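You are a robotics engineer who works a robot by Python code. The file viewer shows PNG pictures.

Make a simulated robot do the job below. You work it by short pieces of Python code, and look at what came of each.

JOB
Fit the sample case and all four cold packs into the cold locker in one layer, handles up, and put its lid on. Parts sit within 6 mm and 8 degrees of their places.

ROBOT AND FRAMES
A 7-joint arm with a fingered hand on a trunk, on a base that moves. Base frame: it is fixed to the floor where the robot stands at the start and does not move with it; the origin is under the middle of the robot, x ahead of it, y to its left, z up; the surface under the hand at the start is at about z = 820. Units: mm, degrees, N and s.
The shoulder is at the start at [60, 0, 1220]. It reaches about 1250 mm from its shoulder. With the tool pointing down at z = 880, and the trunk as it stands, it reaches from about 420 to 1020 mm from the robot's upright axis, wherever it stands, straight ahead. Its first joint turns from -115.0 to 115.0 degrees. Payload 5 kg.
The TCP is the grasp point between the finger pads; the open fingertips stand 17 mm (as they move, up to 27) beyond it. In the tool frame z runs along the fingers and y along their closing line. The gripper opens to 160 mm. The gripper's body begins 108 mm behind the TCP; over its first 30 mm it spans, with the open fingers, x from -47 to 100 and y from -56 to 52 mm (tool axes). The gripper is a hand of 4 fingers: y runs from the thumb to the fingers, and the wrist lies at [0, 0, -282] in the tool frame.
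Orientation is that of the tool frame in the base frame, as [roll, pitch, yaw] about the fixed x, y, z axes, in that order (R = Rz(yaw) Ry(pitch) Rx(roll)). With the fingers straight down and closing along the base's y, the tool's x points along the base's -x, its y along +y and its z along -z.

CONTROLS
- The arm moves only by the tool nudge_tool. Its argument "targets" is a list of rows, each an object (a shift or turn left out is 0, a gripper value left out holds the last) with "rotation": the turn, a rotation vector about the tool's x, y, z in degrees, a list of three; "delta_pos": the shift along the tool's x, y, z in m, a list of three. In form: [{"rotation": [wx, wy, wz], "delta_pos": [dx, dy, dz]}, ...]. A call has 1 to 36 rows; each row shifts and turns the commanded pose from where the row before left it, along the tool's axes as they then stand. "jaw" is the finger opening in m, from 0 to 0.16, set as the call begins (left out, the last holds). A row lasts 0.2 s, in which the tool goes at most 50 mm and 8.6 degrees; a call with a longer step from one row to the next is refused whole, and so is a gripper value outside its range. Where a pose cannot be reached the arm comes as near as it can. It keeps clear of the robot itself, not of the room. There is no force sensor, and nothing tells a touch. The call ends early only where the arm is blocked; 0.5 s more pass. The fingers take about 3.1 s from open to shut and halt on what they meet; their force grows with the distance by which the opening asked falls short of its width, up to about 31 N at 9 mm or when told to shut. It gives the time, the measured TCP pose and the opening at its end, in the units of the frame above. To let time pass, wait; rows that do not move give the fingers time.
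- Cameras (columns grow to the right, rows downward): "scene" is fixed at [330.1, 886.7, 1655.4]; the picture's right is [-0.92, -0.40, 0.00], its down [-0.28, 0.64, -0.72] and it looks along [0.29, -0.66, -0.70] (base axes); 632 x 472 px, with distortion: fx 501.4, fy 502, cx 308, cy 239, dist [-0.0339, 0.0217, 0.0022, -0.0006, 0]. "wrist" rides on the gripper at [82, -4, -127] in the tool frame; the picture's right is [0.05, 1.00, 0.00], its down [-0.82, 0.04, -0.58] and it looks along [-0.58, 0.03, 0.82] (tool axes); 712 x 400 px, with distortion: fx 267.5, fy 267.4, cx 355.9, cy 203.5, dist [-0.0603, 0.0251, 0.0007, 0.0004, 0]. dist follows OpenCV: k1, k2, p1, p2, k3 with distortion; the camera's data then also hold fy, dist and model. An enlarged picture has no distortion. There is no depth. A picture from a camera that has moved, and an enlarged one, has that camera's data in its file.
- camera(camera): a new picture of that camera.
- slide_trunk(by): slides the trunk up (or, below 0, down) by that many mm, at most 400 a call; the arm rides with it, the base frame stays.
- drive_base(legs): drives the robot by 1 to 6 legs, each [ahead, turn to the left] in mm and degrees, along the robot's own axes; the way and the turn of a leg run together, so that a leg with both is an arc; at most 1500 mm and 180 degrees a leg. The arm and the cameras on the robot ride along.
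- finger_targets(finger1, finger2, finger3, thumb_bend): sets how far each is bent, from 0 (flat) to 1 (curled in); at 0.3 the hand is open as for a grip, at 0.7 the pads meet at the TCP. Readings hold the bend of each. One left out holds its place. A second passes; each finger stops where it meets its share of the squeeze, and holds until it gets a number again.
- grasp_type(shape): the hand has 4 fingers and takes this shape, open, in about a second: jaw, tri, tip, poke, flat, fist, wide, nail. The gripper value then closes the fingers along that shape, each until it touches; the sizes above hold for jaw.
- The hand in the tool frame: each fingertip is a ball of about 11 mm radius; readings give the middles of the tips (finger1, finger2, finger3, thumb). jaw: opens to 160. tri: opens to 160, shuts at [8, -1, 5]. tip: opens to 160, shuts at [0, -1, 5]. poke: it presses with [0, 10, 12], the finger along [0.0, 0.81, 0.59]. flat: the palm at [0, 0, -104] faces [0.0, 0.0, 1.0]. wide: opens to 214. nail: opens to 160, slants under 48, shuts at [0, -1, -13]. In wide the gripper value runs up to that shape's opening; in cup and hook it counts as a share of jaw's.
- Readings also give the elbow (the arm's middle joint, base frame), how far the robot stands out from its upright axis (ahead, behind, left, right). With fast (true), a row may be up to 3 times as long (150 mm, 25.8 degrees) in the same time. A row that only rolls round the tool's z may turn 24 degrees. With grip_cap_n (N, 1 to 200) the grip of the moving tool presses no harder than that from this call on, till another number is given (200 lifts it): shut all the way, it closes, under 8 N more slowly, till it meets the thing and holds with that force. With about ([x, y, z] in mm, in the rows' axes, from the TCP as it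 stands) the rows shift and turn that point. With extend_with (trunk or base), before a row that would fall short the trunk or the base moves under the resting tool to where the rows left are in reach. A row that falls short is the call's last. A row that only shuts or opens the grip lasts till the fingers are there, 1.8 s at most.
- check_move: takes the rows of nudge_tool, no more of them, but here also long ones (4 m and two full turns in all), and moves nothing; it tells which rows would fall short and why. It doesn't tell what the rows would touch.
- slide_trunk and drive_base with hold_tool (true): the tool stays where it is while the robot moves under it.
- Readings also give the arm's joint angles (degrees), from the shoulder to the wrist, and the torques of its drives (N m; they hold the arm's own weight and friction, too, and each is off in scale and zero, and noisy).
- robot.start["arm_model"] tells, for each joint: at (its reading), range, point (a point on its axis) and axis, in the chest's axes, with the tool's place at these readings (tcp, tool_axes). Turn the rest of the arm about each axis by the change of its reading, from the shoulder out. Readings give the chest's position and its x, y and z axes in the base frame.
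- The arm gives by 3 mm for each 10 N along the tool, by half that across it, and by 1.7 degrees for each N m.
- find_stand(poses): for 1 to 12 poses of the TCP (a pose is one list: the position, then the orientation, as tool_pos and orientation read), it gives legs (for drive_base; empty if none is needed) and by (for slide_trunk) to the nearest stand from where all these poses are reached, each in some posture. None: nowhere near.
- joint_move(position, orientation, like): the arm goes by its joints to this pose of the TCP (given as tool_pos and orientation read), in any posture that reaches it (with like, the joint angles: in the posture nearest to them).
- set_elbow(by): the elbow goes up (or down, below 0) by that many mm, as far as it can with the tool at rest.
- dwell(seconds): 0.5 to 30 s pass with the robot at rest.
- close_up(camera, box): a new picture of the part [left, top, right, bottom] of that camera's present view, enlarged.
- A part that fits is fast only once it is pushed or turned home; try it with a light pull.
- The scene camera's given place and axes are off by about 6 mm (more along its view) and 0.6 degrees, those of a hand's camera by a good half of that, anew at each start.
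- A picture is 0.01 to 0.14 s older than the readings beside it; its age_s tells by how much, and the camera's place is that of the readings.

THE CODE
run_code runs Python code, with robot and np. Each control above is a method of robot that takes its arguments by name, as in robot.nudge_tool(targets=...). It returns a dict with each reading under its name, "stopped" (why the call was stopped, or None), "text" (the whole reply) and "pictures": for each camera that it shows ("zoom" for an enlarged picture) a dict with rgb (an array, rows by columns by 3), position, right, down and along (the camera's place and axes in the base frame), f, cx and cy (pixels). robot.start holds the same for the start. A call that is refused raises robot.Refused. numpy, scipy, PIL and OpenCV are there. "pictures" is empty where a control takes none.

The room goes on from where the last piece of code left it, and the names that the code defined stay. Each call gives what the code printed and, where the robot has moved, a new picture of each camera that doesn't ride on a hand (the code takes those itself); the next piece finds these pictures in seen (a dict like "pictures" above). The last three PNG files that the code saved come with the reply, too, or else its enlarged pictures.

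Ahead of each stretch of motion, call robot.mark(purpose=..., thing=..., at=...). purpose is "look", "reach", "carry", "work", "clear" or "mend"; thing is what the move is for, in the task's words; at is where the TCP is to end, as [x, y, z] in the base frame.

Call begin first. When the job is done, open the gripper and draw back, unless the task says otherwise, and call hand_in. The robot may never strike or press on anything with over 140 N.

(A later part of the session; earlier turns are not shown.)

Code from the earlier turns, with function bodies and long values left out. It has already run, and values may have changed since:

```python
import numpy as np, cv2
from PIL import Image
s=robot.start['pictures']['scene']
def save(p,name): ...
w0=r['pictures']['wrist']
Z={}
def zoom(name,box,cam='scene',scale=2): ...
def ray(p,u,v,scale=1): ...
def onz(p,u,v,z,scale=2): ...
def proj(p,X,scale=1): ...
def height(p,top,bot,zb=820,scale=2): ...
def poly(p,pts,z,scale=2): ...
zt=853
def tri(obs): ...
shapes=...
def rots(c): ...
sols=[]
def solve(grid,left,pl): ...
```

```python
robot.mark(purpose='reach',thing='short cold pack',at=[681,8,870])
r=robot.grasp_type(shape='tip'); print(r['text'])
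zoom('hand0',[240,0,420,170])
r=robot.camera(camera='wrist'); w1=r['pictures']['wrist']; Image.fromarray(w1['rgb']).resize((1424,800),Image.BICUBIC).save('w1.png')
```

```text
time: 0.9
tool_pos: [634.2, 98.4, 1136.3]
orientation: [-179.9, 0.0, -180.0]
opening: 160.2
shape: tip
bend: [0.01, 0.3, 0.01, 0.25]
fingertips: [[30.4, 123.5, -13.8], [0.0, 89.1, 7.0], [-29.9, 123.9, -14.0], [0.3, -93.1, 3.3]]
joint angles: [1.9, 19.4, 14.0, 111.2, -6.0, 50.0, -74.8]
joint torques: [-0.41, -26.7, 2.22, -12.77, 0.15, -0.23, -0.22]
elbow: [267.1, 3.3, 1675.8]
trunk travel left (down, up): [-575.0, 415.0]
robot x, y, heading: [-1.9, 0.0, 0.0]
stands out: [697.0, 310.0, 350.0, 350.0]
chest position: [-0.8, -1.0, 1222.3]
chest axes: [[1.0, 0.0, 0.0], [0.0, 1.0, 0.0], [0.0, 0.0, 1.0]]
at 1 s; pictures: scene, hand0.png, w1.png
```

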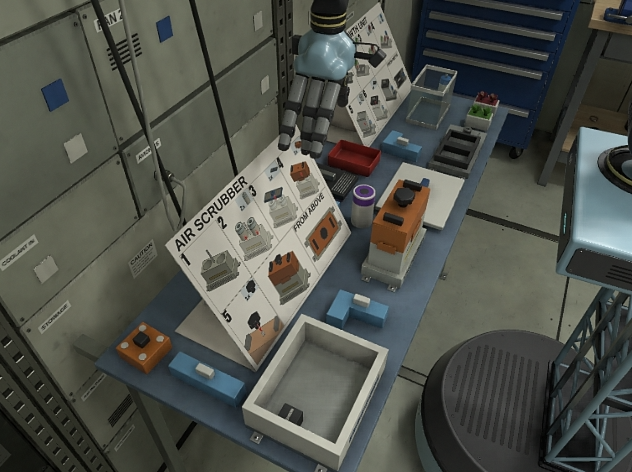

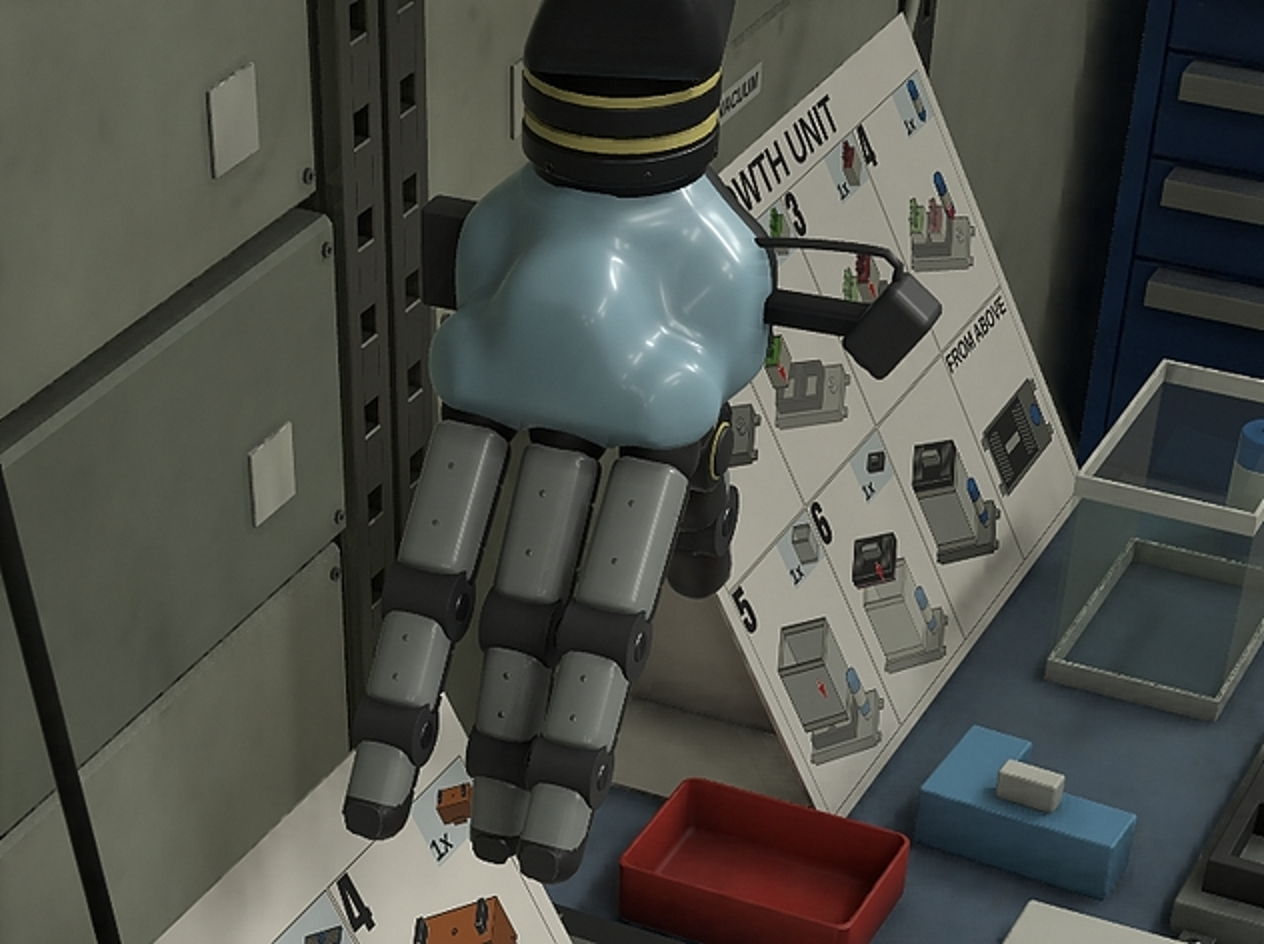

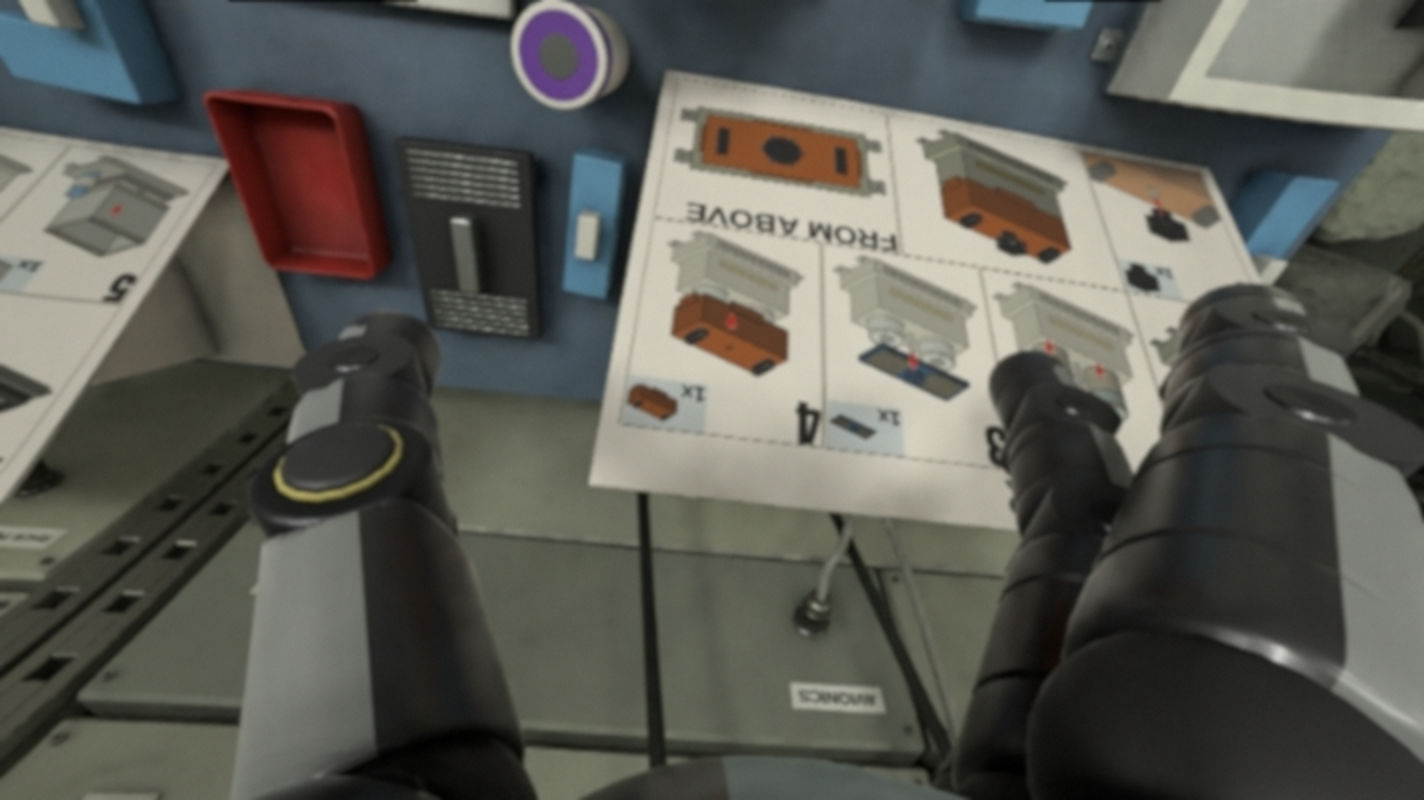

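```python
lib = r'''
import numpy as np, cv2
from PIL import Image
from scipy.spatial.transform import Rotation as Rot
from scipy.optimize import least_squares
from scipy.ndimage import map_coordinates, gaussian_filter1d
def Rz(a):
    a=np.radians(a); c,s=np.cos(a),np.sin(a); return np.array([[c,-s,0],[s,c,0],[0,0,1.]])
def rv(w): return Rot.from_rotvec(np.radians(np.array(w,float))).as_matrix()
def rpy(o): return Rot.from_euler('xyz',o,degrees=True).as_matrix()
def rect(a,b,cx=0,cy=0): return [(cx-a/2,cy-b/2),(cx+a/2,cy-b/2),(cx+a/2,cy+b/2),(cx-a/2,cy+b/2)]
# prisms: (polygon CCW, z0, z1, rounding, flags)
def prisms(name,P):
    c,g,H=P['cell'],P['gap'],P['H']; w=c-g
    hd=(rect(P['hl'],P['hw']),H,H+P['hh'],P['rh'],'h')
    if name=='s': return [(rect(3*c-g,w),0,H,P['rr'],''),hd]
    if name=='I': return [(rect(4*c-g,w),0,H,P['rr'],''),hd]
    L=(3*c-g)/2; h=w/2
    if name=='A': return [([(-L,-h),(L,-h),(L,c+h),(L-w,c+h),(L-w,h),(-L,h)],0,H,P['rr'],''),hd]
    if name=='B': return [([(-L,-h),(L-w,-h),(L-w,-c-h),(L,-c-h),(L,h),(-L,h)],0,H,P['rr'],''),hd]
    if name=='O': return [(rect(2*c-g,2*c-g),0,H,P['rr'],''),(rect(P['kw'],P['kw']),H,H+P['hh'],P['rh'],'h')]
    if name=='K':
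        a,b,t=P['Ka'],P['Kb'],P['Kt']
        return [(rect(a+2*t,b+2*t),P['Kf'],P['Kh'],0,'outer'),(rect(a,b)[::-1],P['Kf'],P['Kh'],0,'inner'),
                (rect(P['sw'],P['sw'],P['sx'],P['sy']),P['Kf'],P['Kf']+P['sh'],P['rs'],'h')]
    if name=='D':
        return [(rect(P['Da'],P['Db']),P['Dp'],P['Dh'],P['rd'],''),(rect(P['dw'],P['dl']),P['Dh'],P['Dh']+P['dh'],P['rh'],'h')]
def solids(name,P):
    pr=prisms(name,P); out=[]
    def bx(x0,x1,y0,y1,z0,z1): out.append((np.array([x0,y0,z0]),np.array([x1,y1,z1])))
    for poly,z0,z1,r,f in pr:
        q=np.array(poly)
        if f=='outer':
            a,b,t=P['Ka']/2,P['Kb']/2,P['Kt']
            bx(-a-t,-a,-b-t,b+t,0,z1);bx(a,a+t,-b-t,b+t,0,z1);bx(-a,a,-b-t,-b,0,z1);bx(-a,a,b,b+t,0,z1)
        elif f=='inner': pass
        elif len(q)==4: bx(q[:,0].min(),q[:,0].max(),q[:,1].min(),q[:,1].max(),z0,z1)
        else:
            w=P['cell']-P['gap']; L=q[:,0].max()
            bx(-L,L,-w/2,w/2,z0,z1); bx(L-w,L,q[:,1].min(),q[:,1].max(),z0,z1)
    return out
def edges(name,P):
    # list of (core a, core b, n1, n2, r, kind)
    E=[]; up=np.array([0,0,1.])
    for poly,z0,z1,r,f in prisms(name,P):
        q=np.array(poly,float); n=len(q)
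        d=np.roll(q,-1,0)-q; d/=np.linalg.norm(d,axis=1)[:,None]
        N=np.stack([d[:,1],-d[:,0],0*d[:,0]],1)
        for i in range(n):
            a=np.r_[q[i],0]; b=np.r_[q[(i+1)%n],0]
            E.append((a-r*N[i]+(z1-r)*up,b-r*N[i]+(z1-r)*up,N[i],up,r,'top'+f))
            if f in('','inner'): E.append((a-r*N[i]+(z0+r)*up,b-r*N[i]+(z0+r)*up,N[i],-up,r,'bot'+f))
            j=(i+1)%n; convex=(d[i,0]*d[j,1]-d[i,1]*d[j,0])>0
            if convex: o=b-r*(N[i]+N[j]); E.append((o+z0*up,o+z1*up,N[i],N[j],r,'ver'+f))
            else: E.append((b+z0*up,b+z1*up,N[i],N[j],0,'conc'))
    return [np.array([e[k] for e in E]) for k in range(6)]
def epoints(E,idx,t,sil,camo):
    a,b,n1,n2,r=[E[k][idx] for k in range(5)]
    X=a+(b-a)*t[:,None]; d=(b-a); d/=np.linalg.norm(d,axis=1)[:,None]
    bis=(n1+n2)/np.sqrt(2)
    m=np.cross(d,camo-X); m/=np.linalg.norm(m,axis=1)[:,None]; m*=np.sign((m*bis).sum(1))[:,None]
    return X+r[:,None]*np.where(sil[:,None],m,bis), d
def cproj(pic,R,o,X):
    Y=(np.atleast_2d(X)-o)@R; x=Y[:,0]/Y[:,2]; y=Y[:,1]/Y[:,2]
    if pic.get('dist') is not None:
        k1,k2,p1,p2,k3=pic['dist']; r2=x*x+y*y; g=1+k1*r2+k2*r2*r2+k3*r2**3
        x,y=x*g+2*p1*x*y+p2*(r2+2*x*x), y*g+p1*(r2+2*y*y)+2*p2*x*y
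    return np.stack([x*pic['f']+pic['cx'],y*pic.get('fy',pic['f'])+pic['cy']],1),Y[:,2]
def camR(p):
    M=np.stack([p['right'],p['down'],p['along']],1); U,_,V=np.linalg.svd(M); return U@V
def hitbox(o,X,lo,hi,sh):
    d=X-o; d=np.where(abs(d)<1e-9,1e-9,d)
    t1=(lo+sh-o)/d; t2=(hi-sh-o)/d
    tn=np.minimum(t1,t2).max(1); tf=np.maximum(t1,t2).min(1)
    return (tn<tf)&(tn<1)&(tf>0)
def hitcaps(o,X,a,b,r):
    # segment o->X against capsule
    hit=np.zeros(len(X),bool); d=X-o; L2=(d*d).sum(1)
    for s in np.linspace(0,1,max(2,int(np.linalg.norm(b-a)/5)+1)):
        c=a+(b-a)*s; t=np.clip(((c-o)*d).sum(1)/L2,0,1)
        hit|=np.linalg.norm(o+d*t[:,None]-c,axis=1)<r
    return hit
'''
open('lib.py','w').write(lib); exec(lib)
# mount of the wrist camera from readings
Rt=rpy(r['orientation']); print(Rt.T@camR(w1)*1000, Rt.T@(w1['position']-np.array(r['tool_pos'])))
Rt=rpy(robot.start['orientation']); print(Rt.T@camR(w0)*1000, Rt.T@(w0['position']-np.array(robot.start['tool_pos'])))
print(r.keys())
zoom('hA',[345,286,380,312]); zoom('hO',[120,322,165,356]); zoom('sens',[265,395,320,436])
```

```text
Traceback (most recent call last):
  File "code10", line 87, in <module>
    Rt=rpy(r['orientation']); print(Rt.T@camR(w1)*1000, Rt.T@(w1['position']-np.array(r['tool_pos'])))
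           ~^^^^^^^^^^^^^^^
KeyError: 'orientation'
at 1 s; pictures: none, as the robot has not moved
```

```python
print(r.keys(), r['text'])
Rt=rpy([-179.9,0,-180]); print(Rt.T@camR(w1)*1000, Rt.T@(w1['position']-np.array([634.2, 98.4, 1136.3])))
Rt=rpy(robot.start['orientation']); print(Rt.T@camR(w0)*1000, Rt.T@(w0['position']-np.array(robot.start['tool_pos'])))
zoom('hA',[345,286,380,312]); zoom('hO',[120,322,165,356]); zoom('sens',[265,395,320,436])
print(Z['hA']['f'],Z['hO']['f'])
```

```text
dict_keys(['stopped', 'text', 'taken', 'pictures']) taken
[[  52.  -814.6 -577.6]
 [ 998.6   41.9   30.9]
 [  -1.  -578.5  815.7]] [  81.7   -3.8 -128.3]
[[  53.6 -815.4 -576.4]
 [ 998.6   42.5   32.7]
 [  -2.2 -577.3  816.5]] [  81.6   -4.9 -126.7]
7621.4 6928.5
at 1 s; pictures: hA.png, hO.png, sens.png
```

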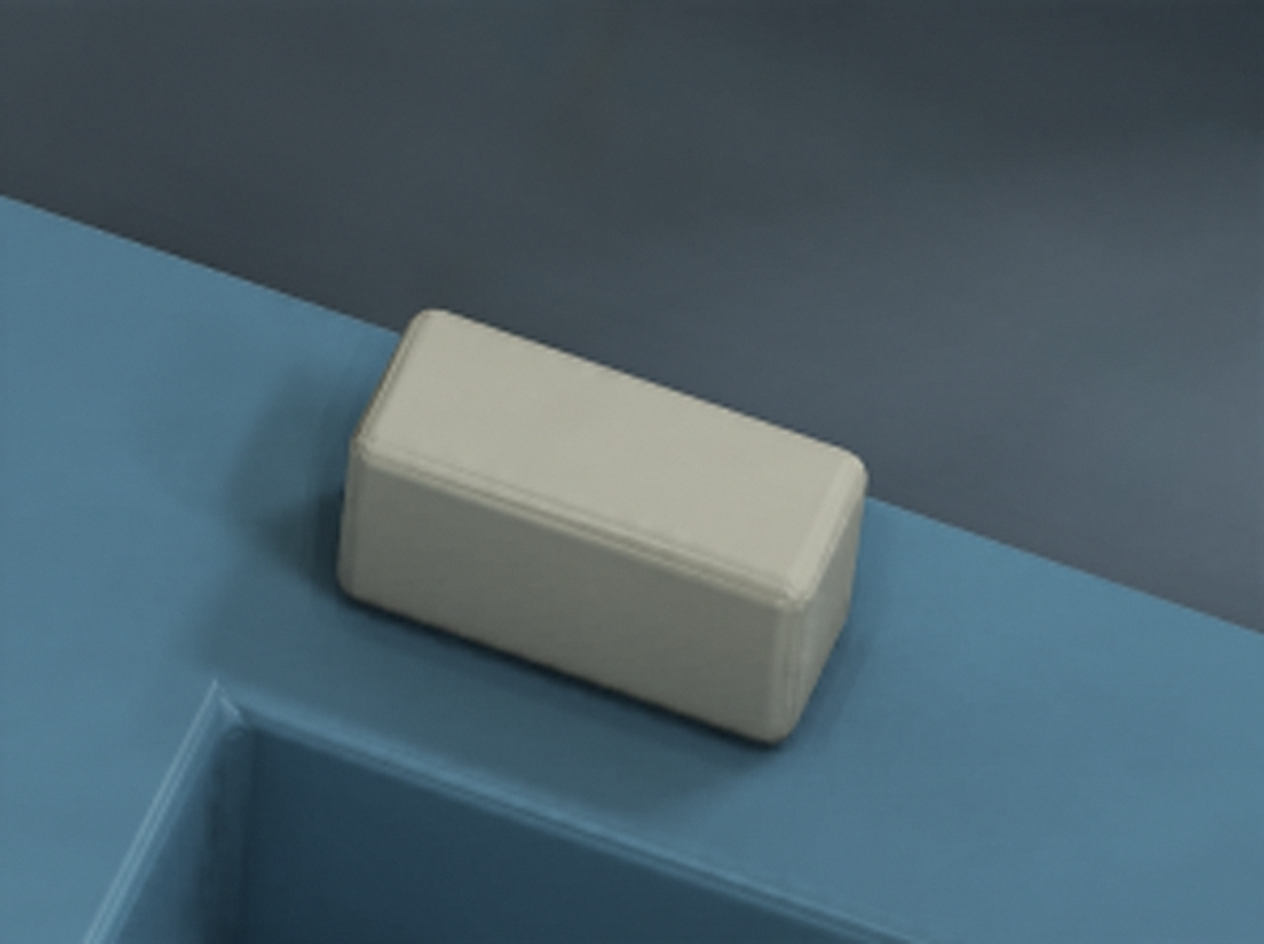

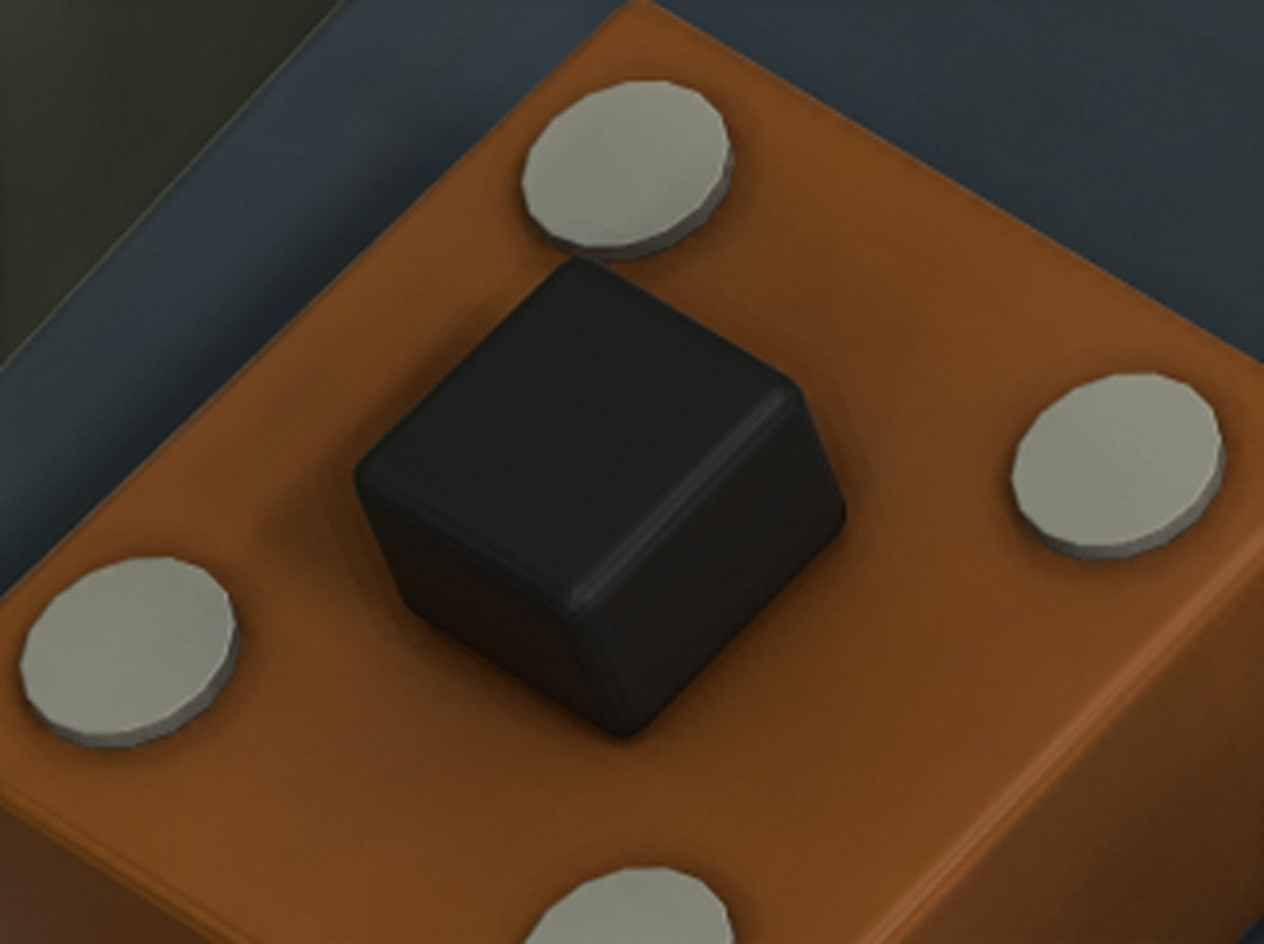

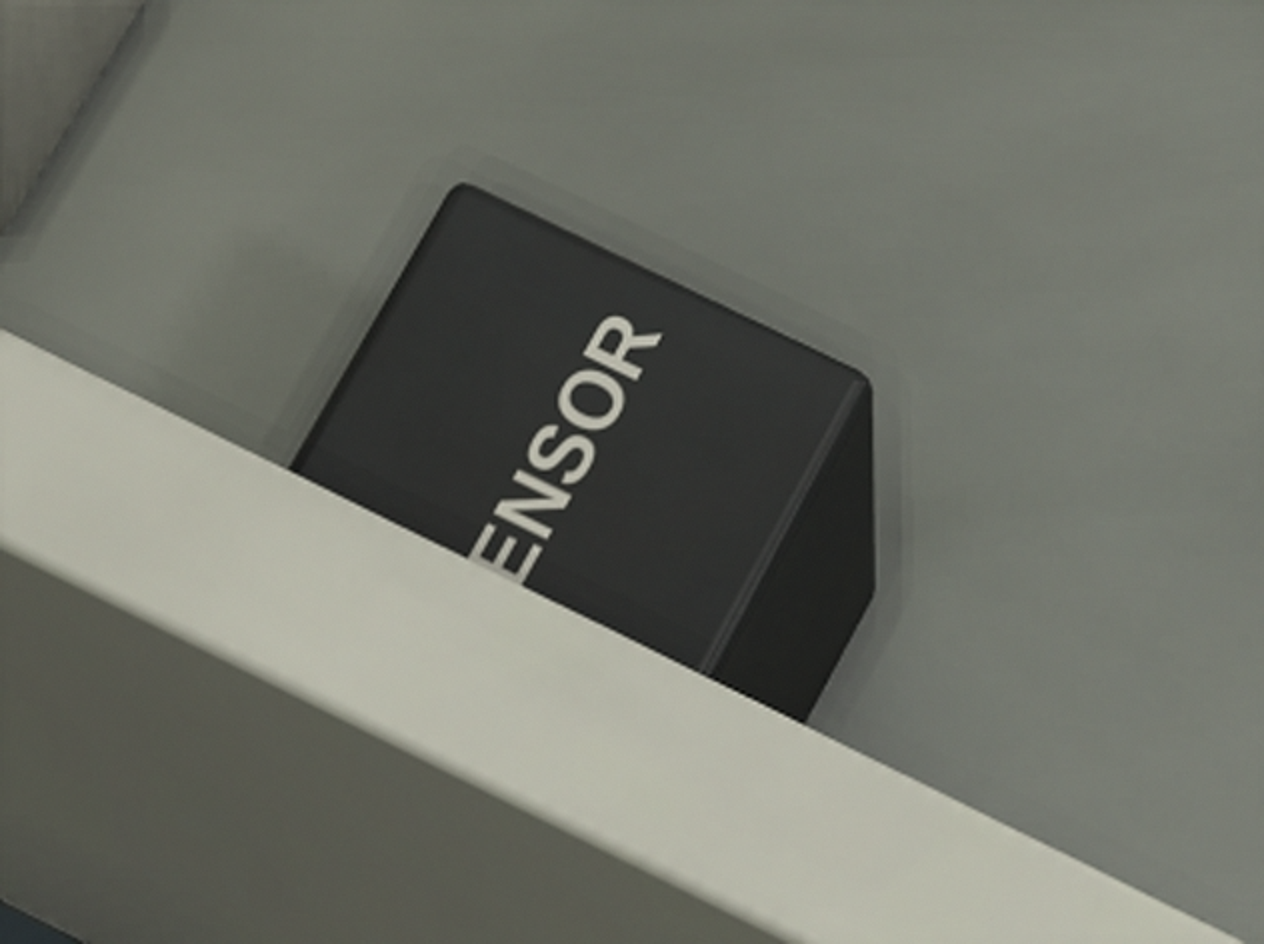

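```python
lib2 = r'''
P={}; PR={}
def par(n,v,s,m=None): P[n]=float(v); PR[n]=(float(v if m is None else m),float(s))
PICS=[]; MEAS={}; PTS=[]
def campose(e,P):
    p=e['pic']; R=e['R0']; o=np.array(p['position'],float); st=e['st']
    if st=='scene':
        g=[P['sc%d'%i] for i in range(6)]; return R@rv(g[3:]), o+R@np.array(g[:3])
    g=[P['wc%d'%i] for i in range(6)]; n=[P['%s_%d'%(st,i)] for i in range(6)]
    o=o+R@np.array(g[:3]); R=R@rv(g[3:])
    return rv(n[3:])@R, o+np.array(n[:3])
def objpose(pid,P):
    # pid: name of a pose; resting poses have x,y,a; free poses also z,p,q
    if pid+'.z' in P: return rv([P[pid+'.p'],P[pid+'.q'],0])@Rz(P[pid+'.a']), np.array([P[pid+'.x'],P[pid+'.y'],P[pid+'.z']])
    z=P['zt']+(P['Kf'] if pid.endswith('in') else 0)
    return Rz(P[pid+'.a']), np.array([P[pid+'.x'],P[pid+'.y'],z])
def newpose(pid,x,y,a,z=None,p=0,q=0):
    par(pid+'.x',x,30);par(pid+'.y',y,30);par(pid+'.a',a,10)
    if z is not None: par(pid+'.z',z,30);par(pid+'.p',p,10);par(pid+'.q',q,10)
def newstation(st):
    for i in range(6): par('%s_%d'%(st,i),0,1.0 if i<3 else 0.08)
def handcaps(rd):
    R=rpy(rd['orientation']); t=np.array(rd['tool_pos']); C=[]
    for k,tp in enumerate(rd['fingertips']):
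        tp=np.array(tp); sg=1 if k<3 else -1
        base=np.array([tp[0],42*sg,-104]); v=tp-base; L=np.linalg.norm(v)
        out=np.array([0,v[2],-v[1]])/L*sg
        mid=base+v*0.55+out*np.sqrt(max(0,(134/2)**2-(L/2)**2))*0.8
        C+=[(base,mid,17),(mid,tp,14)]
    C+=[(np.array([0,0,-150.]),np.array([0,0,-450.]),62)]
    return [(t+R@a,t+R@b,r) for a,b,r in C]
BLOCK=[]  # (lo,hi) world boxes that hide things
def posterhit(o,X):
    hit=np.zeros(len(X),bool)
    for Q in POSTERS:
        a=Q[0]; e1=Q[1]-a; e2=Q[3]-a; n=np.cross(e1,e2); d=X-o
        t=((a-o)@n)/(d@n); Y=o+d*t[:,None]-a
        u=Y@e1/(e1@e1); v=Y@e2/(e2@e2)
        hit|=(t>0)&(t<1)&(u>-0.03)&(u<1.03)&(v>-0.03)&(v<1.03)
    return hit
POSTERS=[]
def addpic(p,st,state,rd,only=None):
    e=dict(pic=p,st=st,state=dict(state),R0=camR(p),caps=handcaps(rd),only=only,id=len(PICS)); PICS.append(e); return e
def measure(e,rng_mm=2.0,seg=12.0,only=None):
    p=e['pic']; img=p['rgb'].astype(np.float32); Hh,Ww=img.shape[:2]
    R,o=campose(e,P); wrist=e['st']!='scene'
    for name,pid in e['state'].items():
        if e['only'] and name not in e['only']: continue
        if only and name not in only: continue
        MEAS.pop((e['id'],name),None)
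        Ro,to=objpose(pid,P); E=edges(name,P); oc=Ro.T@(o-to); out=[]
        for k in range(len(E[0])):
            a,b,n1,n2,r,kind=[E[j][k] for j in range(6)]
            if kind=='conc' or kind=='botinner' and False: continue
            L=np.linalg.norm(b-a); m=3.0 if r>0 else 1.5
            if L<2*m+3: continue
            ns=max(1,int(round((L-2*m)/seg))); bd=np.linspace(m,L-m,ns+1)/L
            for s0,s1 in zip(bd[:-1],bd[1:]):
                t=np.linspace(s0,s1,9); mid=a+(b-a)*t[4]; v=oc-mid; v/=np.linalg.norm(v)
                c1,c2=v@n1,v@n2
                if c1<=0 and c2<=0: continue
                sil=not(c1>0 and c2>0)
                if kind=='botinner':
                    if c1<0.15: continue
                    sil=True
                if min(abs(c1),abs(c2))<0.04: continue
                if not sil and r>0 and (kind.startswith('ver') or not wrist and False): continue
                Xo,d=epoints(E,np.full(9,k),t,np.full(9,sil),oc); X=Xo@Ro.T+to
                uv,dep=cproj(p,R,o,X)
                if dep.min()<30 or uv[:,0].min()<6 or uv[:,1].min()<6 or uv[:,0].max()>Ww-7 or uv[:,1].max()>Hh-7: continue
                if p.get('dist') is not None and np.abs(((X-o)@R)[:,:2]/dep[:,None]).max()>1.5: continue
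                hid=posterhit(o,X)
                for n_,pid_ in e['state'].items():
                    R_,t_=objpose(pid_,P)
                    for lo,hi in solids(n_,P):
                        if n_==name: hid|=hitbox(R_.T@(o-t_),(X-t_)@R_,lo,hi,0.9 if r>0 else 0.3)
                        else:
                            Xs=X+(o-X)/np.linalg.norm(o-X,axis=1)[:,None]*2.5
                            hid|=hitbox(R_.T@(o-t_),(Xs-t_)@R_,lo,hi,-0.7)
                for lo,hi in BLOCK: hid|=hitbox(o,X,lo,hi,0)
                for ca,cb,cr in (e['caps'][:-1] if wrist else e['caps']): hid|=hitcaps(o,X,ca,cb,cr)
                if hid.any(): continue
                tg=uv[-1]-uv[0]; ln=np.linalg.norm(tg)
                if ln<3: continue
                tg/=ln; nr=np.array([-tg[1],tg[0]]); ppm=p['f']/dep[4]
                rg=max(2.5,rng_mm*ppm); ss=np.arange(-rg-4,rg+4.01,0.25)
                N=int(max(9,ln)); pts=np.stack([np.interp(np.linspace(0,8,N),np.arange(9),uv[:,j]) for j in (0,1)],1)
                G=pts[:,None,:]+ss[None,:,None]*nr
                prof=np.stack([map_coordinates(img[:,:,c],[G[...,1],G[...,0]],order=1,mode='nearest').mean(0) for c in range(3)],1)
                gr=np.linalg.norm(gaussian_filter1d(prof,4,axis=0,order=1),axis=1)*4
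                w=np.where(abs(ss)<=rg)[0]; i=w[np.argmax(gr[w]*np.exp(-0.5*(ss[w]/(1.3*rg))**2))]
                while 0<i<len(gr)-1 and max(gr[i-1],gr[i+1])>gr[i]: i+=1 if gr[i+1]>gr[i-1] else -1
                if abs(ss[i])>=rg or gr[i]<2.2: continue
                den=gr[i-1]-2*gr[i]+gr[i+1]; off=ss[i]+(0.25*0.5*(gr[i-1]-gr[i+1])/den if den<0 else 0)
                sg=np.hypot(0.3,0.12*ppm)
                if not sil and r>0: sg=np.hypot(sg,0.7*ppm)
                if kind.startswith('bot'): sg=np.hypot(sg,0.7*ppm)
                if gr[i]<5: sg*=1.6
                out.append((k,t[4],sil,*(uv[4]+off*nr),*nr,sg,ppm))
        if out: MEAS[(e['id'],name)]=np.array(out,float)
def resid_one(key,P,cache):
    e=PICS[key[0]]; name=key[1]; M=MEAS[key]
    if ('c',e['st']) not in cache: cache[('c',e['st'])]=campose(e,P)
    R,o=cache[('c',e['st'])]
    if name not in cache: cache[name]=edges(name,P)
    Ro,to=objpose(e['state'][name],P)
    Xo,_=epoints(cache[name],M[:,0].astype(int),M[:,1],M[:,2]>0,Ro.T@(o-to))
    uv,_=cproj(e['pic'],R,o,Xo@Ro.T+to)
    return ((uv-M[:,3:5])*M[:,5:7]).sum(1)/M[:,7]
def resid_pts(P):
    out=[]
    for fn,obs,sg in PTS:
        X=fn(P)
        for e,u,v in obs:
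            R,o=campose(e,P); uv,_=cproj(e['pic'],R,o,X); out+=list((uv[0]-[u,v])/sg)
    return np.array(out)
SHAPE=['cell','gap','H','hl','hw','hh','rr','rh','kw','Ka','Kb','Kt','Kf','Kh','sw','sx','sy','sh','rs','Da','Db','Dp','Dh','rd','dw','dl','dh']
def depends(n,key):
    e=PICS[key[0]]
    if n in SHAPE or n=='zt': return True
    if '.' in n: return e['state'][key[1]]==n.split('.')[0]
    if n[:2]=='sc': return e['st']=='scene'
    if n[:2]=='wc': return e['st']!='scene'
    return n.rsplit('_',1)[0]==e['st']
EXTRA=[]
def fit(free=None,iters=5,c=2.0,keys=None,verbose=True):
    global COV
    names=list(P) if free is None else [n for n in P if free(n)]
    keys=[k for k in (MEAS if keys is None else keys) if any(depends(n,k) for n in names)]
    def other(P): return np.concatenate([resid_pts(P)]+[np.atleast_1d(f(P)) for f in EXTRA]+[np.zeros(0)])
    for it in range(iters):
        cache={}; r0=[resid_one(k,P,cache) for k in keys]; ro=other(P)
        offs=np.r_[0,np.cumsum([len(x) for x in r0])].astype(int); r=np.concatenate(r0+[ro]); J=np.zeros((len(r),len(names)))
        for j,n in enumerate(names):
            Q=dict(P); Q[n]+=1e-3; ch={} if n in SHAPE else {k:v for k,v in cache.items() if isinstance(k,str)}
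            for i,k in enumerate(keys):
                if depends(n,k): J[offs[i]:offs[i+1],j]=(resid_one(k,Q,ch)-r0[i])/1e-3
            if len(ro): J[offs[-1]:,j]=(other(Q)-ro)/1e-3
        pw=np.array([1/PR[n][1]**2 for n in names]); pr=np.array([P[n]-PR[n][0] for n in names]); dx=np.zeros(len(names))
        for _ in range(8):
            w=1/(1+((r+J@dx)/c)**2); w[offs[-1]:]=np.maximum(w[offs[-1]:],0.3)
            A=J.T@(J*w[:,None])+np.diag(pw); dx=-np.linalg.solve(A,J.T@(w*r)+pw*pr)
        for n,d in zip(names,dx): P[n]+=d
        if abs(dx).max()<0.02: break
    COV=dict(zip(names,np.sqrt(np.diag(np.linalg.inv(A)))))
    if verbose: print('fit n=%d med|r|=%.2f out=%.2f'%(len(r),np.median(abs(r)),np.mean(abs(r)>3)))
def show(pref):
    print('  '.join('%s=%.2f(%.2f)'%(n,P[n],COV.get(n,0)) for n in P if any(n==q or (q[-1] in '._' or q in('sc','wc')) and n.startswith(q) for q in pref)))
def overlay(e,fn=None,sc=2):
    p=e['pic']; im=cv2.resize(p['rgb'],None,fx=sc,fy=sc,interpolation=cv2.INTER_CUBIC); R,o=campose(e,P)
    for name,pid in e['state'].items():
        Ro,to=objpose(pid,P); E=edges(name,P); oc=Ro.T@(o-to)
        for k in range(len(E[0])):
            v=oc-(E[0][k]+E[1][k])/2; c1,c2=v@E[2][k],v@E[3][k]
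            if c1<=0 and c2<=0: continue
            n=max(3,int(np.linalg.norm(E[1][k]-E[0][k])/2.5))
            Xo,_=epoints(E,np.full(n,k),np.linspace(0,1,n),np.full(n,not(c1>0 and c2>0)),oc); uv,dep=cproj(p,R,o,Xo@Ro.T+to)
            for q,d in zip(uv,dep):
                if d>20 and abs(q).max()<3000: cv2.circle(im,tuple(int(round(x)) for x in (q+0.5)*sc-0.5),1,(255,255,0),-1)
        if (e['id'],name) in MEAS:
            r=resid_one((e['id'],name),P,{})
            for m,rr in zip(MEAS[(e['id'],name)],r): cv2.circle(im,tuple(int(round(x)) for x in (m[3:5]+0.5)*sc-0.5),3,(0,255,0) if abs(rr)<3 else (255,0,0),1)
    if fn: Image.fromarray(im).save(fn)
    return im
'''
open('lib2.py','w').write(lib2); exec(lib2)
for n,v,sg in [('cell',36,1),('gap',1.5,1),('H',34,2),('hl',32,1),('hw',14,1),('hh',18,2),('rr',2,0.3),('rh',2,0.3),('kw',22,1),
  ('Ka',147,3),('Kb',183,3),('Kt',14,1),('Kf',10,3),('Kh',70,5),('sw',34.5,1),('sx',18,2),('sy',72,2),('sh',34,3),('rs',1.5,0.3),
  ('Da',175,2),('Db',211,2),('Dp',8,3),('Dh',20,4),('rd',2.5,0.5),('dw',16,2),('dl',60,10),('dh',22,5),('zt',820,3)]: par(n,v,sg)
for i in range(6): par('sc%d'%i,0,[5,5,9,0.6,0.6,0.6][i]); par('wc%d'%i,0,[2.5,2.5,4,0.35,0.35,0.35][i])
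newpose('O0',835.4,512.1,-7.7);newpose('I0',689.6,521.3,-3.4);newpose('A0',486.3,258,-1.5);newpose('B0',569,-337.5,-6.4);newpose('K0',493.5,465.4,-3.4);newpose('D0',466,-161.3,-3.4);newpose('s0',681.4,8.2,-9.8)
STATE={n:n+'0' for n in 'OIABKDs'}
RD=dict(tool_pos=[634.2,98.4,1136.3],orientation=[-179.9,0,-180],fingertips=[[30.4,123.5,-13.8],[0,89.1,7],[-29.9,123.9,-14],[0.3,-93.1,3.3]])
POSTERS.append(np.array([[615,466,830],[585,55,830],[745,42,1070],[775,455,1070.]]))
BLOCK.append((np.array([420,-25,820.]),np.array([520,150,985.])))
sc_boxes={'K1':[285,308,390,386],'K2':[295,340,400,418],'K3':[235,355,340,433],'K4':[270,393,375,471],'O':[100,310,205,388],'I':[155,340,260,418],'A':[305,270,410,348],'B':[355,110,460,188],'D':[365,155,470,233]}
SC={}
for k,b in sc_boxes.items():
    p=robot.close_up(camera='scene',box=b)['pictures']['zoom']; SC[k]=addpic(p,'scene',STATE,RD)
for rg in (3,2,1.2):
    for e in SC.values(): measure(e,rg)
    fit(free=lambda n: n[:2]!='wc' and n!='zt' and n not in('sc0','sc1','sc2'))
show(SHAPE); show(['sc']); show([n+'0.' for n in 'OIABKD'])
overlay(SC['K3'],'o1.png');overlay(SC['A'],'o2.png');overlay(SC['D'],'o3.png');None
```

```text
fit n=555 med|r|=0.31 out=0.04
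fit n=551 med|r|=0.30 out=0.00
fit n=552 med|r|=0.27 out=0.00
cell=36.11(0.05)  gap=0.87(0.17)  H=33.10(0.24)  hl=31.73(0.17)  hw=14.22(0.22)  hh=17.23(0.16)  rr=1.81(0.25)  rh=1.98(0.27)  kw=22.06(0.19)  Ka=147.04(0.46)  Kb=183.53(0.58)  Kt=13.81(0.05)  Kf=10.26(2.52)  Kh=70.43(2.34)  sw=35.09(0.24)  sx=18.36(0.63)  sy=72.61(1.03)  sh=33.87(2.41)  rs=1.48(0.30)  Da=173.68(0.53)  Db=210.20(0.92)  Dp=7.82(2.28)  Dh=17.99(2.25)  rd=1.82(0.45)  dw=16.00(2.00)  dl=60.00(10.00)  dh=22.00(5.00)
sc0=0.00(0.00)  sc1=0.00(0.00)  sc2=0.00(0.00)  sc3=-0.46(0.04)  sc4=0.03(0.35)  sc5=-0.08(0.35)
O0.x=829.95(3.20)  O0.y=519.90(4.35)  O0.a=-8.35(0.51)  I0.x=685.05(3.11)  I0.y=528.72(3.12)  I0.a=-3.40(0.49)  A0.x=482.37(5.34)  A0.y=266.42(1.61)  A0.a=-1.12(0.50)  B0.x=562.95(10.36)  B0.y=-318.98(2.80)  B0.a=-6.74(0.52)  K0.x=489.73(3.60)  K0.y=473.38(2.00)  K0.a=-3.37(0.49)  D0.x=461.64(8.90)  D0.y=-148.78(3.35)  D0.a=-3.22(0.50)
at 1 s; pictures: o1.png, o2.png, o3.png
```

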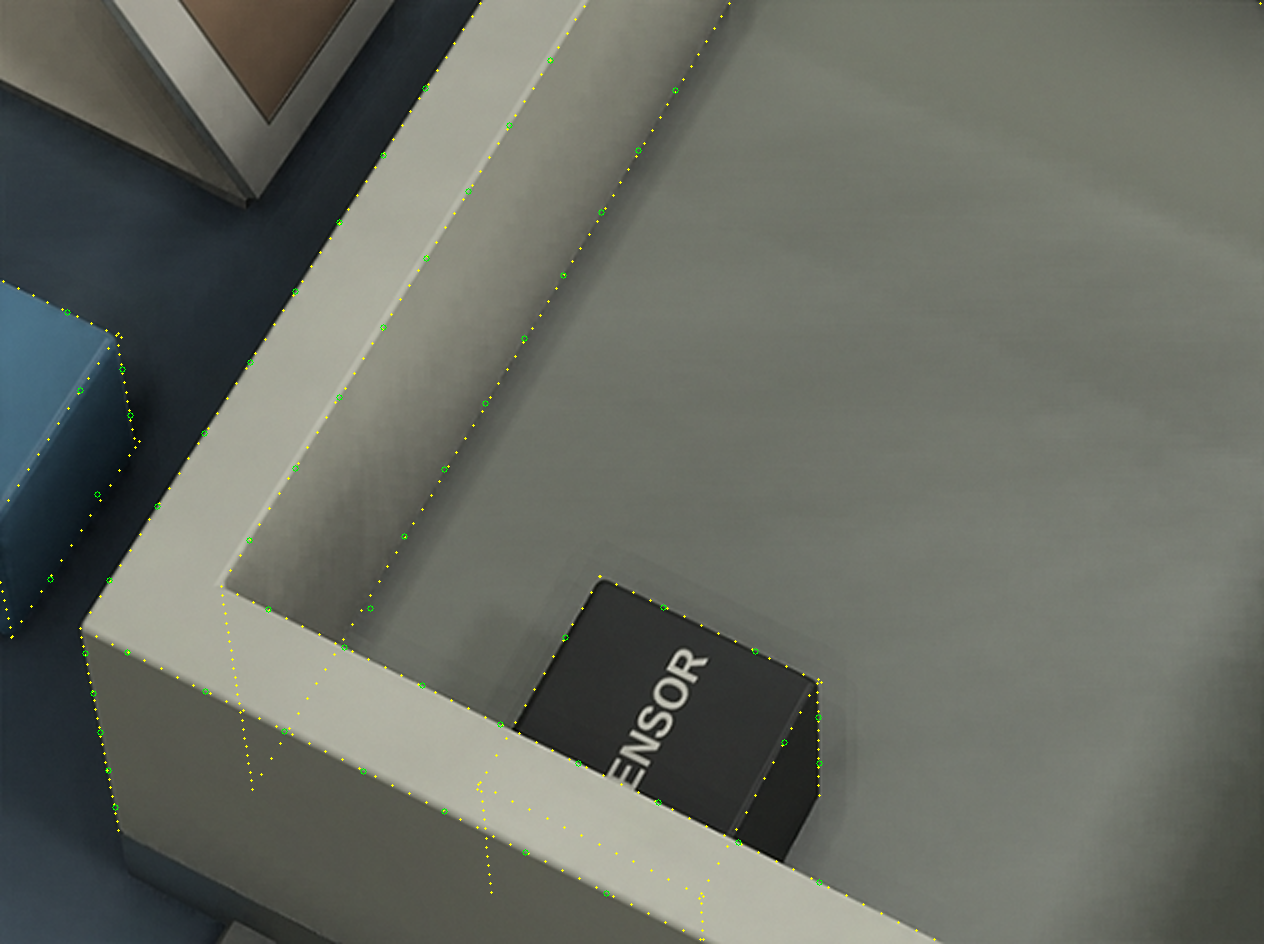

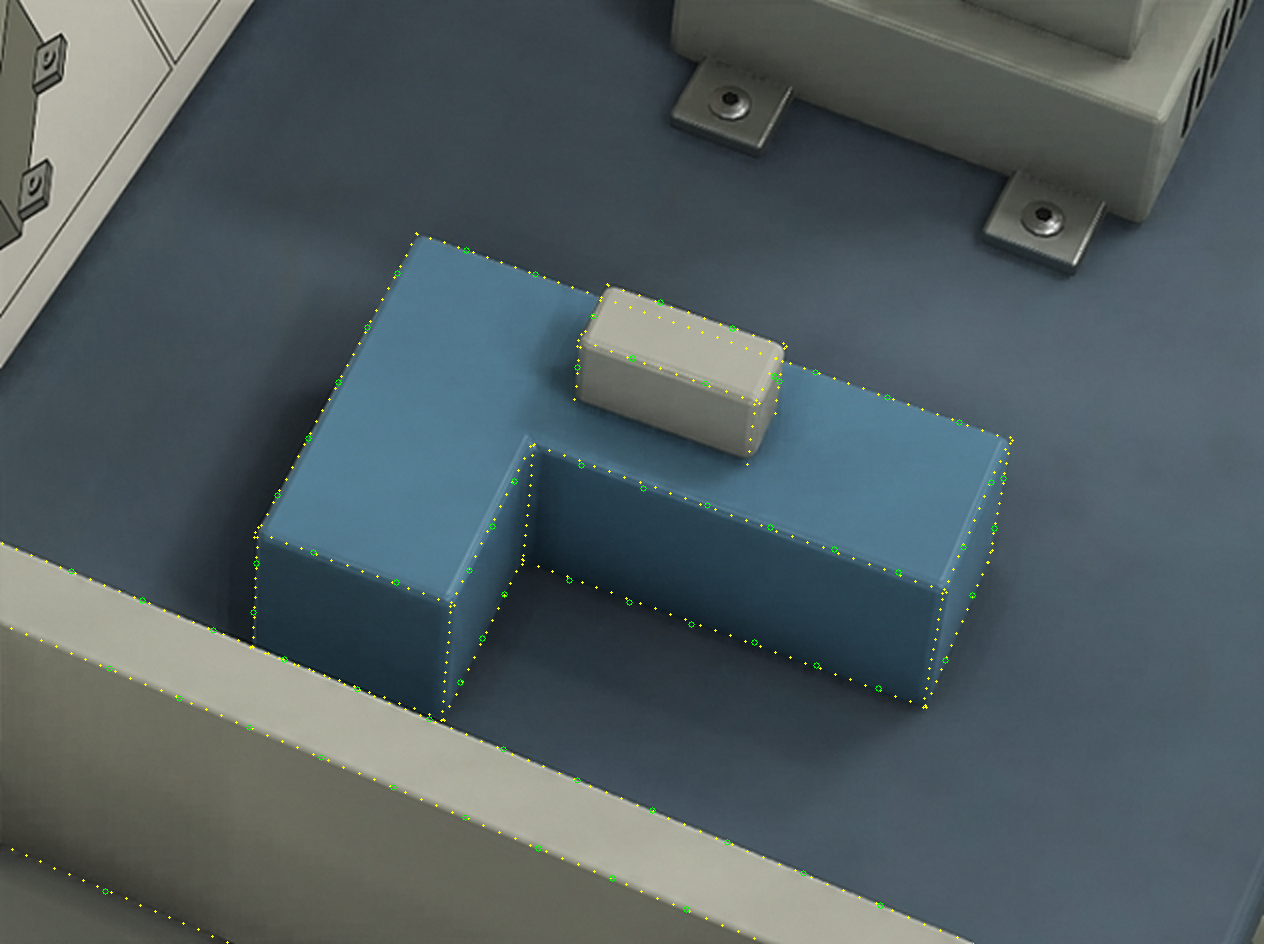

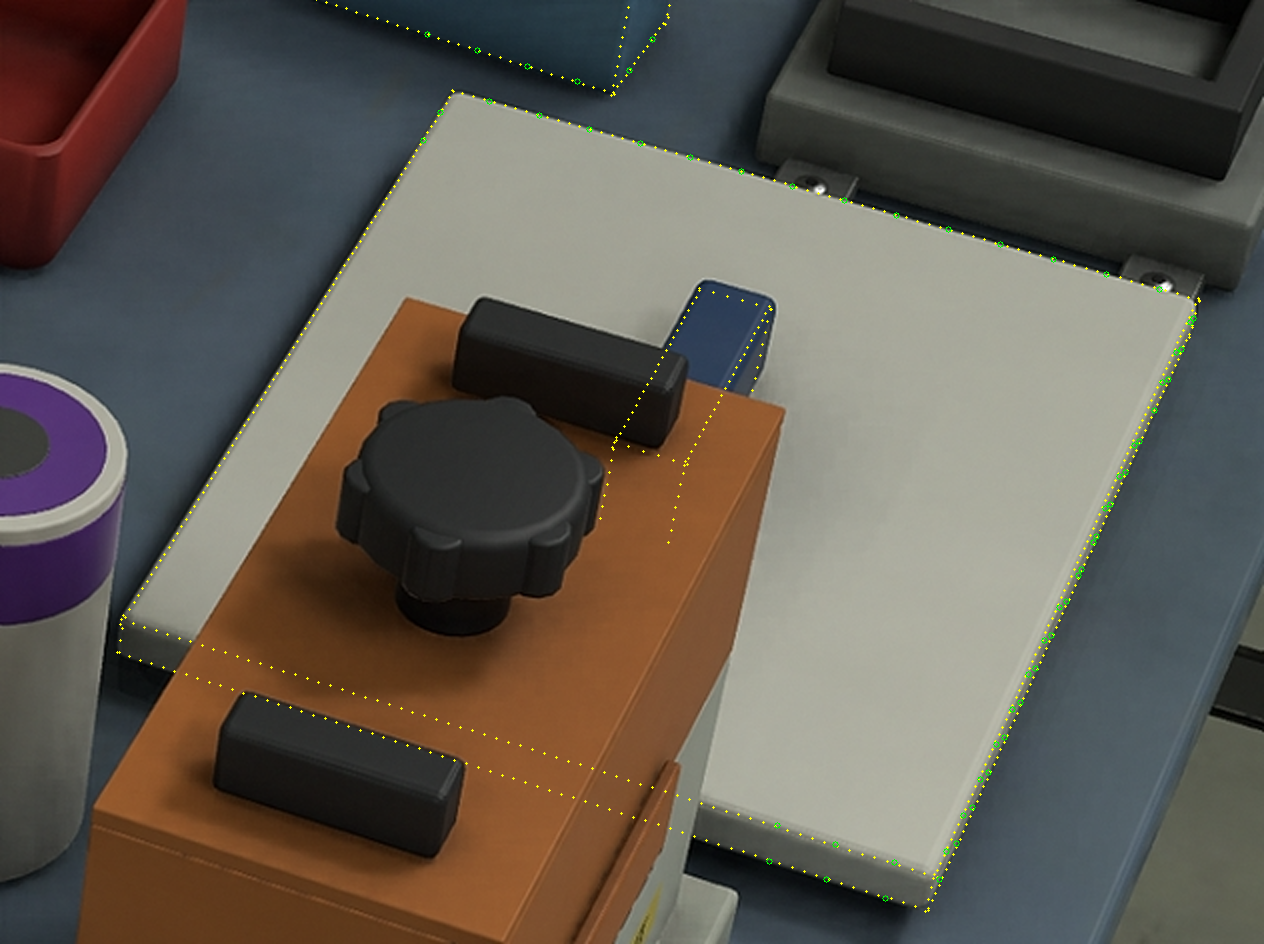

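```python
lib=lib.replace("P['Kh'],0,'outer'","P['Kh'],P['rk'],'outer'").replace("P['Kh'],0,'inner'","P['Kh'],P['rk'],'inner'")
lib=lib.replace("if f in('','inner'): E.append(","if f=='inner': E.append((a+z0*up,b+z0*up,N[i],-up,0,'botinner'))\n            if f=='': E.append(")
lib=lib.replace("return [(rect(a+2*t,b+2*t),P['Kf'],","return [(rect(a+2*t,b+2*t),P['Kf'],")
exec(lib); par('rk',1.0,0.3); SHAPE.append('rk')
BLOCK[0]=(np.array([420,-10,820.]),np.array([510,160,972.]))
newstation('w0'); newstation('w1')
RD0=robot.start
W={}
for k in ('wsmall','wright','wleft'): W[k]=addpic(Z[k],'w0',STATE,RD0)
for k,b in {'a':[250,50,350,160],'b':[470,0,712,136],'c':[0,0,160,90],'d':[600,60,712,150],'e':[170,0,330,90]}.items():
    W['w1'+k]=addpic(robot.close_up(camera='wrist',box=b)['pictures']['zoom'],'w1',STATE,RD)
eS=addpic(s,'scene',STATE,RD0,only=['none']); eW0=addpic(w0,'w0',STATE,RD0,only=['none']); eW1=addpic(w1,'w1',STATE,RD,only=['none'])
eZ={k:addpic(Z[k],'scene',STATE,RD0,only=['none']) for k in ('locker','casebar','L1','L2','small','lid')}
def h2(u,v): return (u+0.5)/2-0.5,(v+0.5)/2-0.5
def objpt(pid,fn): 
    def f(P):
        R,t=objpose(pid,P); return R@np.array(fn(P))+t
    return f
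PTS.clear()
hw_=lambda P:(P['cell']-P['gap'])/2-0.7
PTS+= [(objpt('K0',lambda P:[P['Ka']/2,-P['Kb']/2,P['Kh']]),[(W['wright'],*h2(809,220))],1.5),
       (objpt('K0',lambda P:[P['Ka']/2+14,-P['Kb']/2-14,P['Kh']]),[(W['wright'],*h2(706,287))],1.5),
       (objpt('I0',lambda P:[-71,17,P['H']]),[(W['wright'],*h2(1189,533))],2),
       (objpt('A0',lambda P:[53,53,P['H']]),[(W['wright'],*h2(452,80))],2),
       (objpt('A0',lambda P:[53,-17,P['H']]),[(W['wright'],*h2(138,50))],2),
       (objpt('B0',lambda P:[53,17,P['H']]),[(W['wleft'],*h2(388,302))],2),
       (objpt('B0',lambda P:[53,-53,P['H']]),[(W['wleft'],*h2(62,238))],2),
       (objpt('s0',lambda P:[53,17,P['H']]),[(W['wsmall'],*h2(733,693))],2),
       (objpt('s0',lambda P:[-53,-17,P['H']]),[(W['wsmall'],*h2(649,314))],2)]
for e in SC.values(): measure(e,1.2)
fit(); show(['sc','wc','w0_','zt'])
PTS.clear()
for rg in (3,2,1.5):
    for e in W.values(): measure(e,rg)
    fit()
show(SHAPE+['zt']); show(['sc','wc','w0_','w1_']); show([n+'0.' for n in 'OIABKDs'])
overlay(W['w1a'],'o1.png');overlay(W['w1b'],'o2.png');overlay(W['w1c'],'o3.png');None
```

```text
fit n=593 med|r|=0.25 out=0.00
zt=820.59(2.32)  sc0=-1.65(3.71)  wc0=-2.04(2.31)  sc1=6.07(2.54)  wc1=0.62(2.23)  sc2=-4.51(4.52)  wc2=-0.26(2.80)  sc3=-0.39(0.04)  wc3=0.02(0.30)  sc4=0.27(0.18)  wc4=-0.19(0.19)  sc5=0.14(0.18)  wc5=-0.33(0.22)  w0_0=0.09(0.99)  w0_1=-0.32(0.99)  w0_2=0.07(0.98)  w0_3=-0.02(0.08)  w0_4=-0.00(0.08)  w0_5=0.01(0.08)
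fit n=772 med|r|=0.26 out=0.01
fit n=788 med|r|=0.26 out=0.01
fit n=780 med|r|=0.26 out=0.01
cell=36.07(0.17)  gap=0.97(0.14)  H=33.05(0.24)  hl=31.57(0.20)  hw=14.12(0.18)  hh=17.15(0.16)  rr=1.61(0.21)  rh=1.82(0.25)  kw=21.97(0.20)  Ka=146.37(0.66)  Kb=182.69(0.82)  Kt=13.82(0.11)  Kf=13.61(0.38)  Kh=73.36(0.40)  sw=34.91(0.27)  sx=18.16(0.64)  sy=72.49(1.04)  sh=33.79(2.41)  rs=1.48(0.30)  Da=173.92(0.83)  Db=210.41(1.07)  Dp=7.96(2.31)  Dh=18.07(2.30)  rd=1.88(0.46)  dw=17.14(0.54)  dl=59.98(10.00)  dh=23.07(1.11)  zt=820.95(2.37)  rk=0.47(0.20)
sc0=-1.56(3.60)  wc0=-2.11(2.30)  sc1=6.05(2.25)  wc1=0.49(2.21)  sc2=-5.64(5.04)  wc2=0.50(2.80)  sc3=-0.40(0.03)  wc3=0.21(0.09)  sc4=0.29(0.17)  wc4=-0.16(0.15)  sc5=0.20(0.17)  wc5=-0.32(0.20)  w0_0=0.41(0.75)  w0_1=0.02(0.71)  w0_2=0.74(0.70)  w0_3=-0.04(0.06)  w0_4=-0.00(0.07)  w0_5=-0.03(0.06)  w1_0=-0.30(0.75)  w1_1=-0.35(0.71)  w1_2=-0.72(0.70)  w1_3=0.02(0.06)  w1_4=0.01(0.07)  w1_5=0.04(0.06)
O0.x=825.77(2.93)  O0.y=524.39(3.15)  O0.a=-8.73(0.28)  I0.x=681.04(2.79)  I0.y=534.22(2.96)  I0.a=-3.80(0.25)  A0.x=476.76(2.64)  A0.y=273.52(2.43)  A0.a=-1.52(0.26)  B0.x=553.62(3.65)  B0.y=-312.80(3.25)  B0.a=-7.39(0.26)  K0.x=484.91(2.74)  K0.y=481.78(2.74)  K0.a=-3.75(0.24)  D0.x=453.55(3.28)  D0.y=-141.50(3.80)  D0.a=-3.72(0.24)  s0.x=681.67(2.89)  s0.y=3.54(2.58)  s0.a=-9.62(0.25)
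at 1 s; pictures: o1.png, o2.png, o3.png
```

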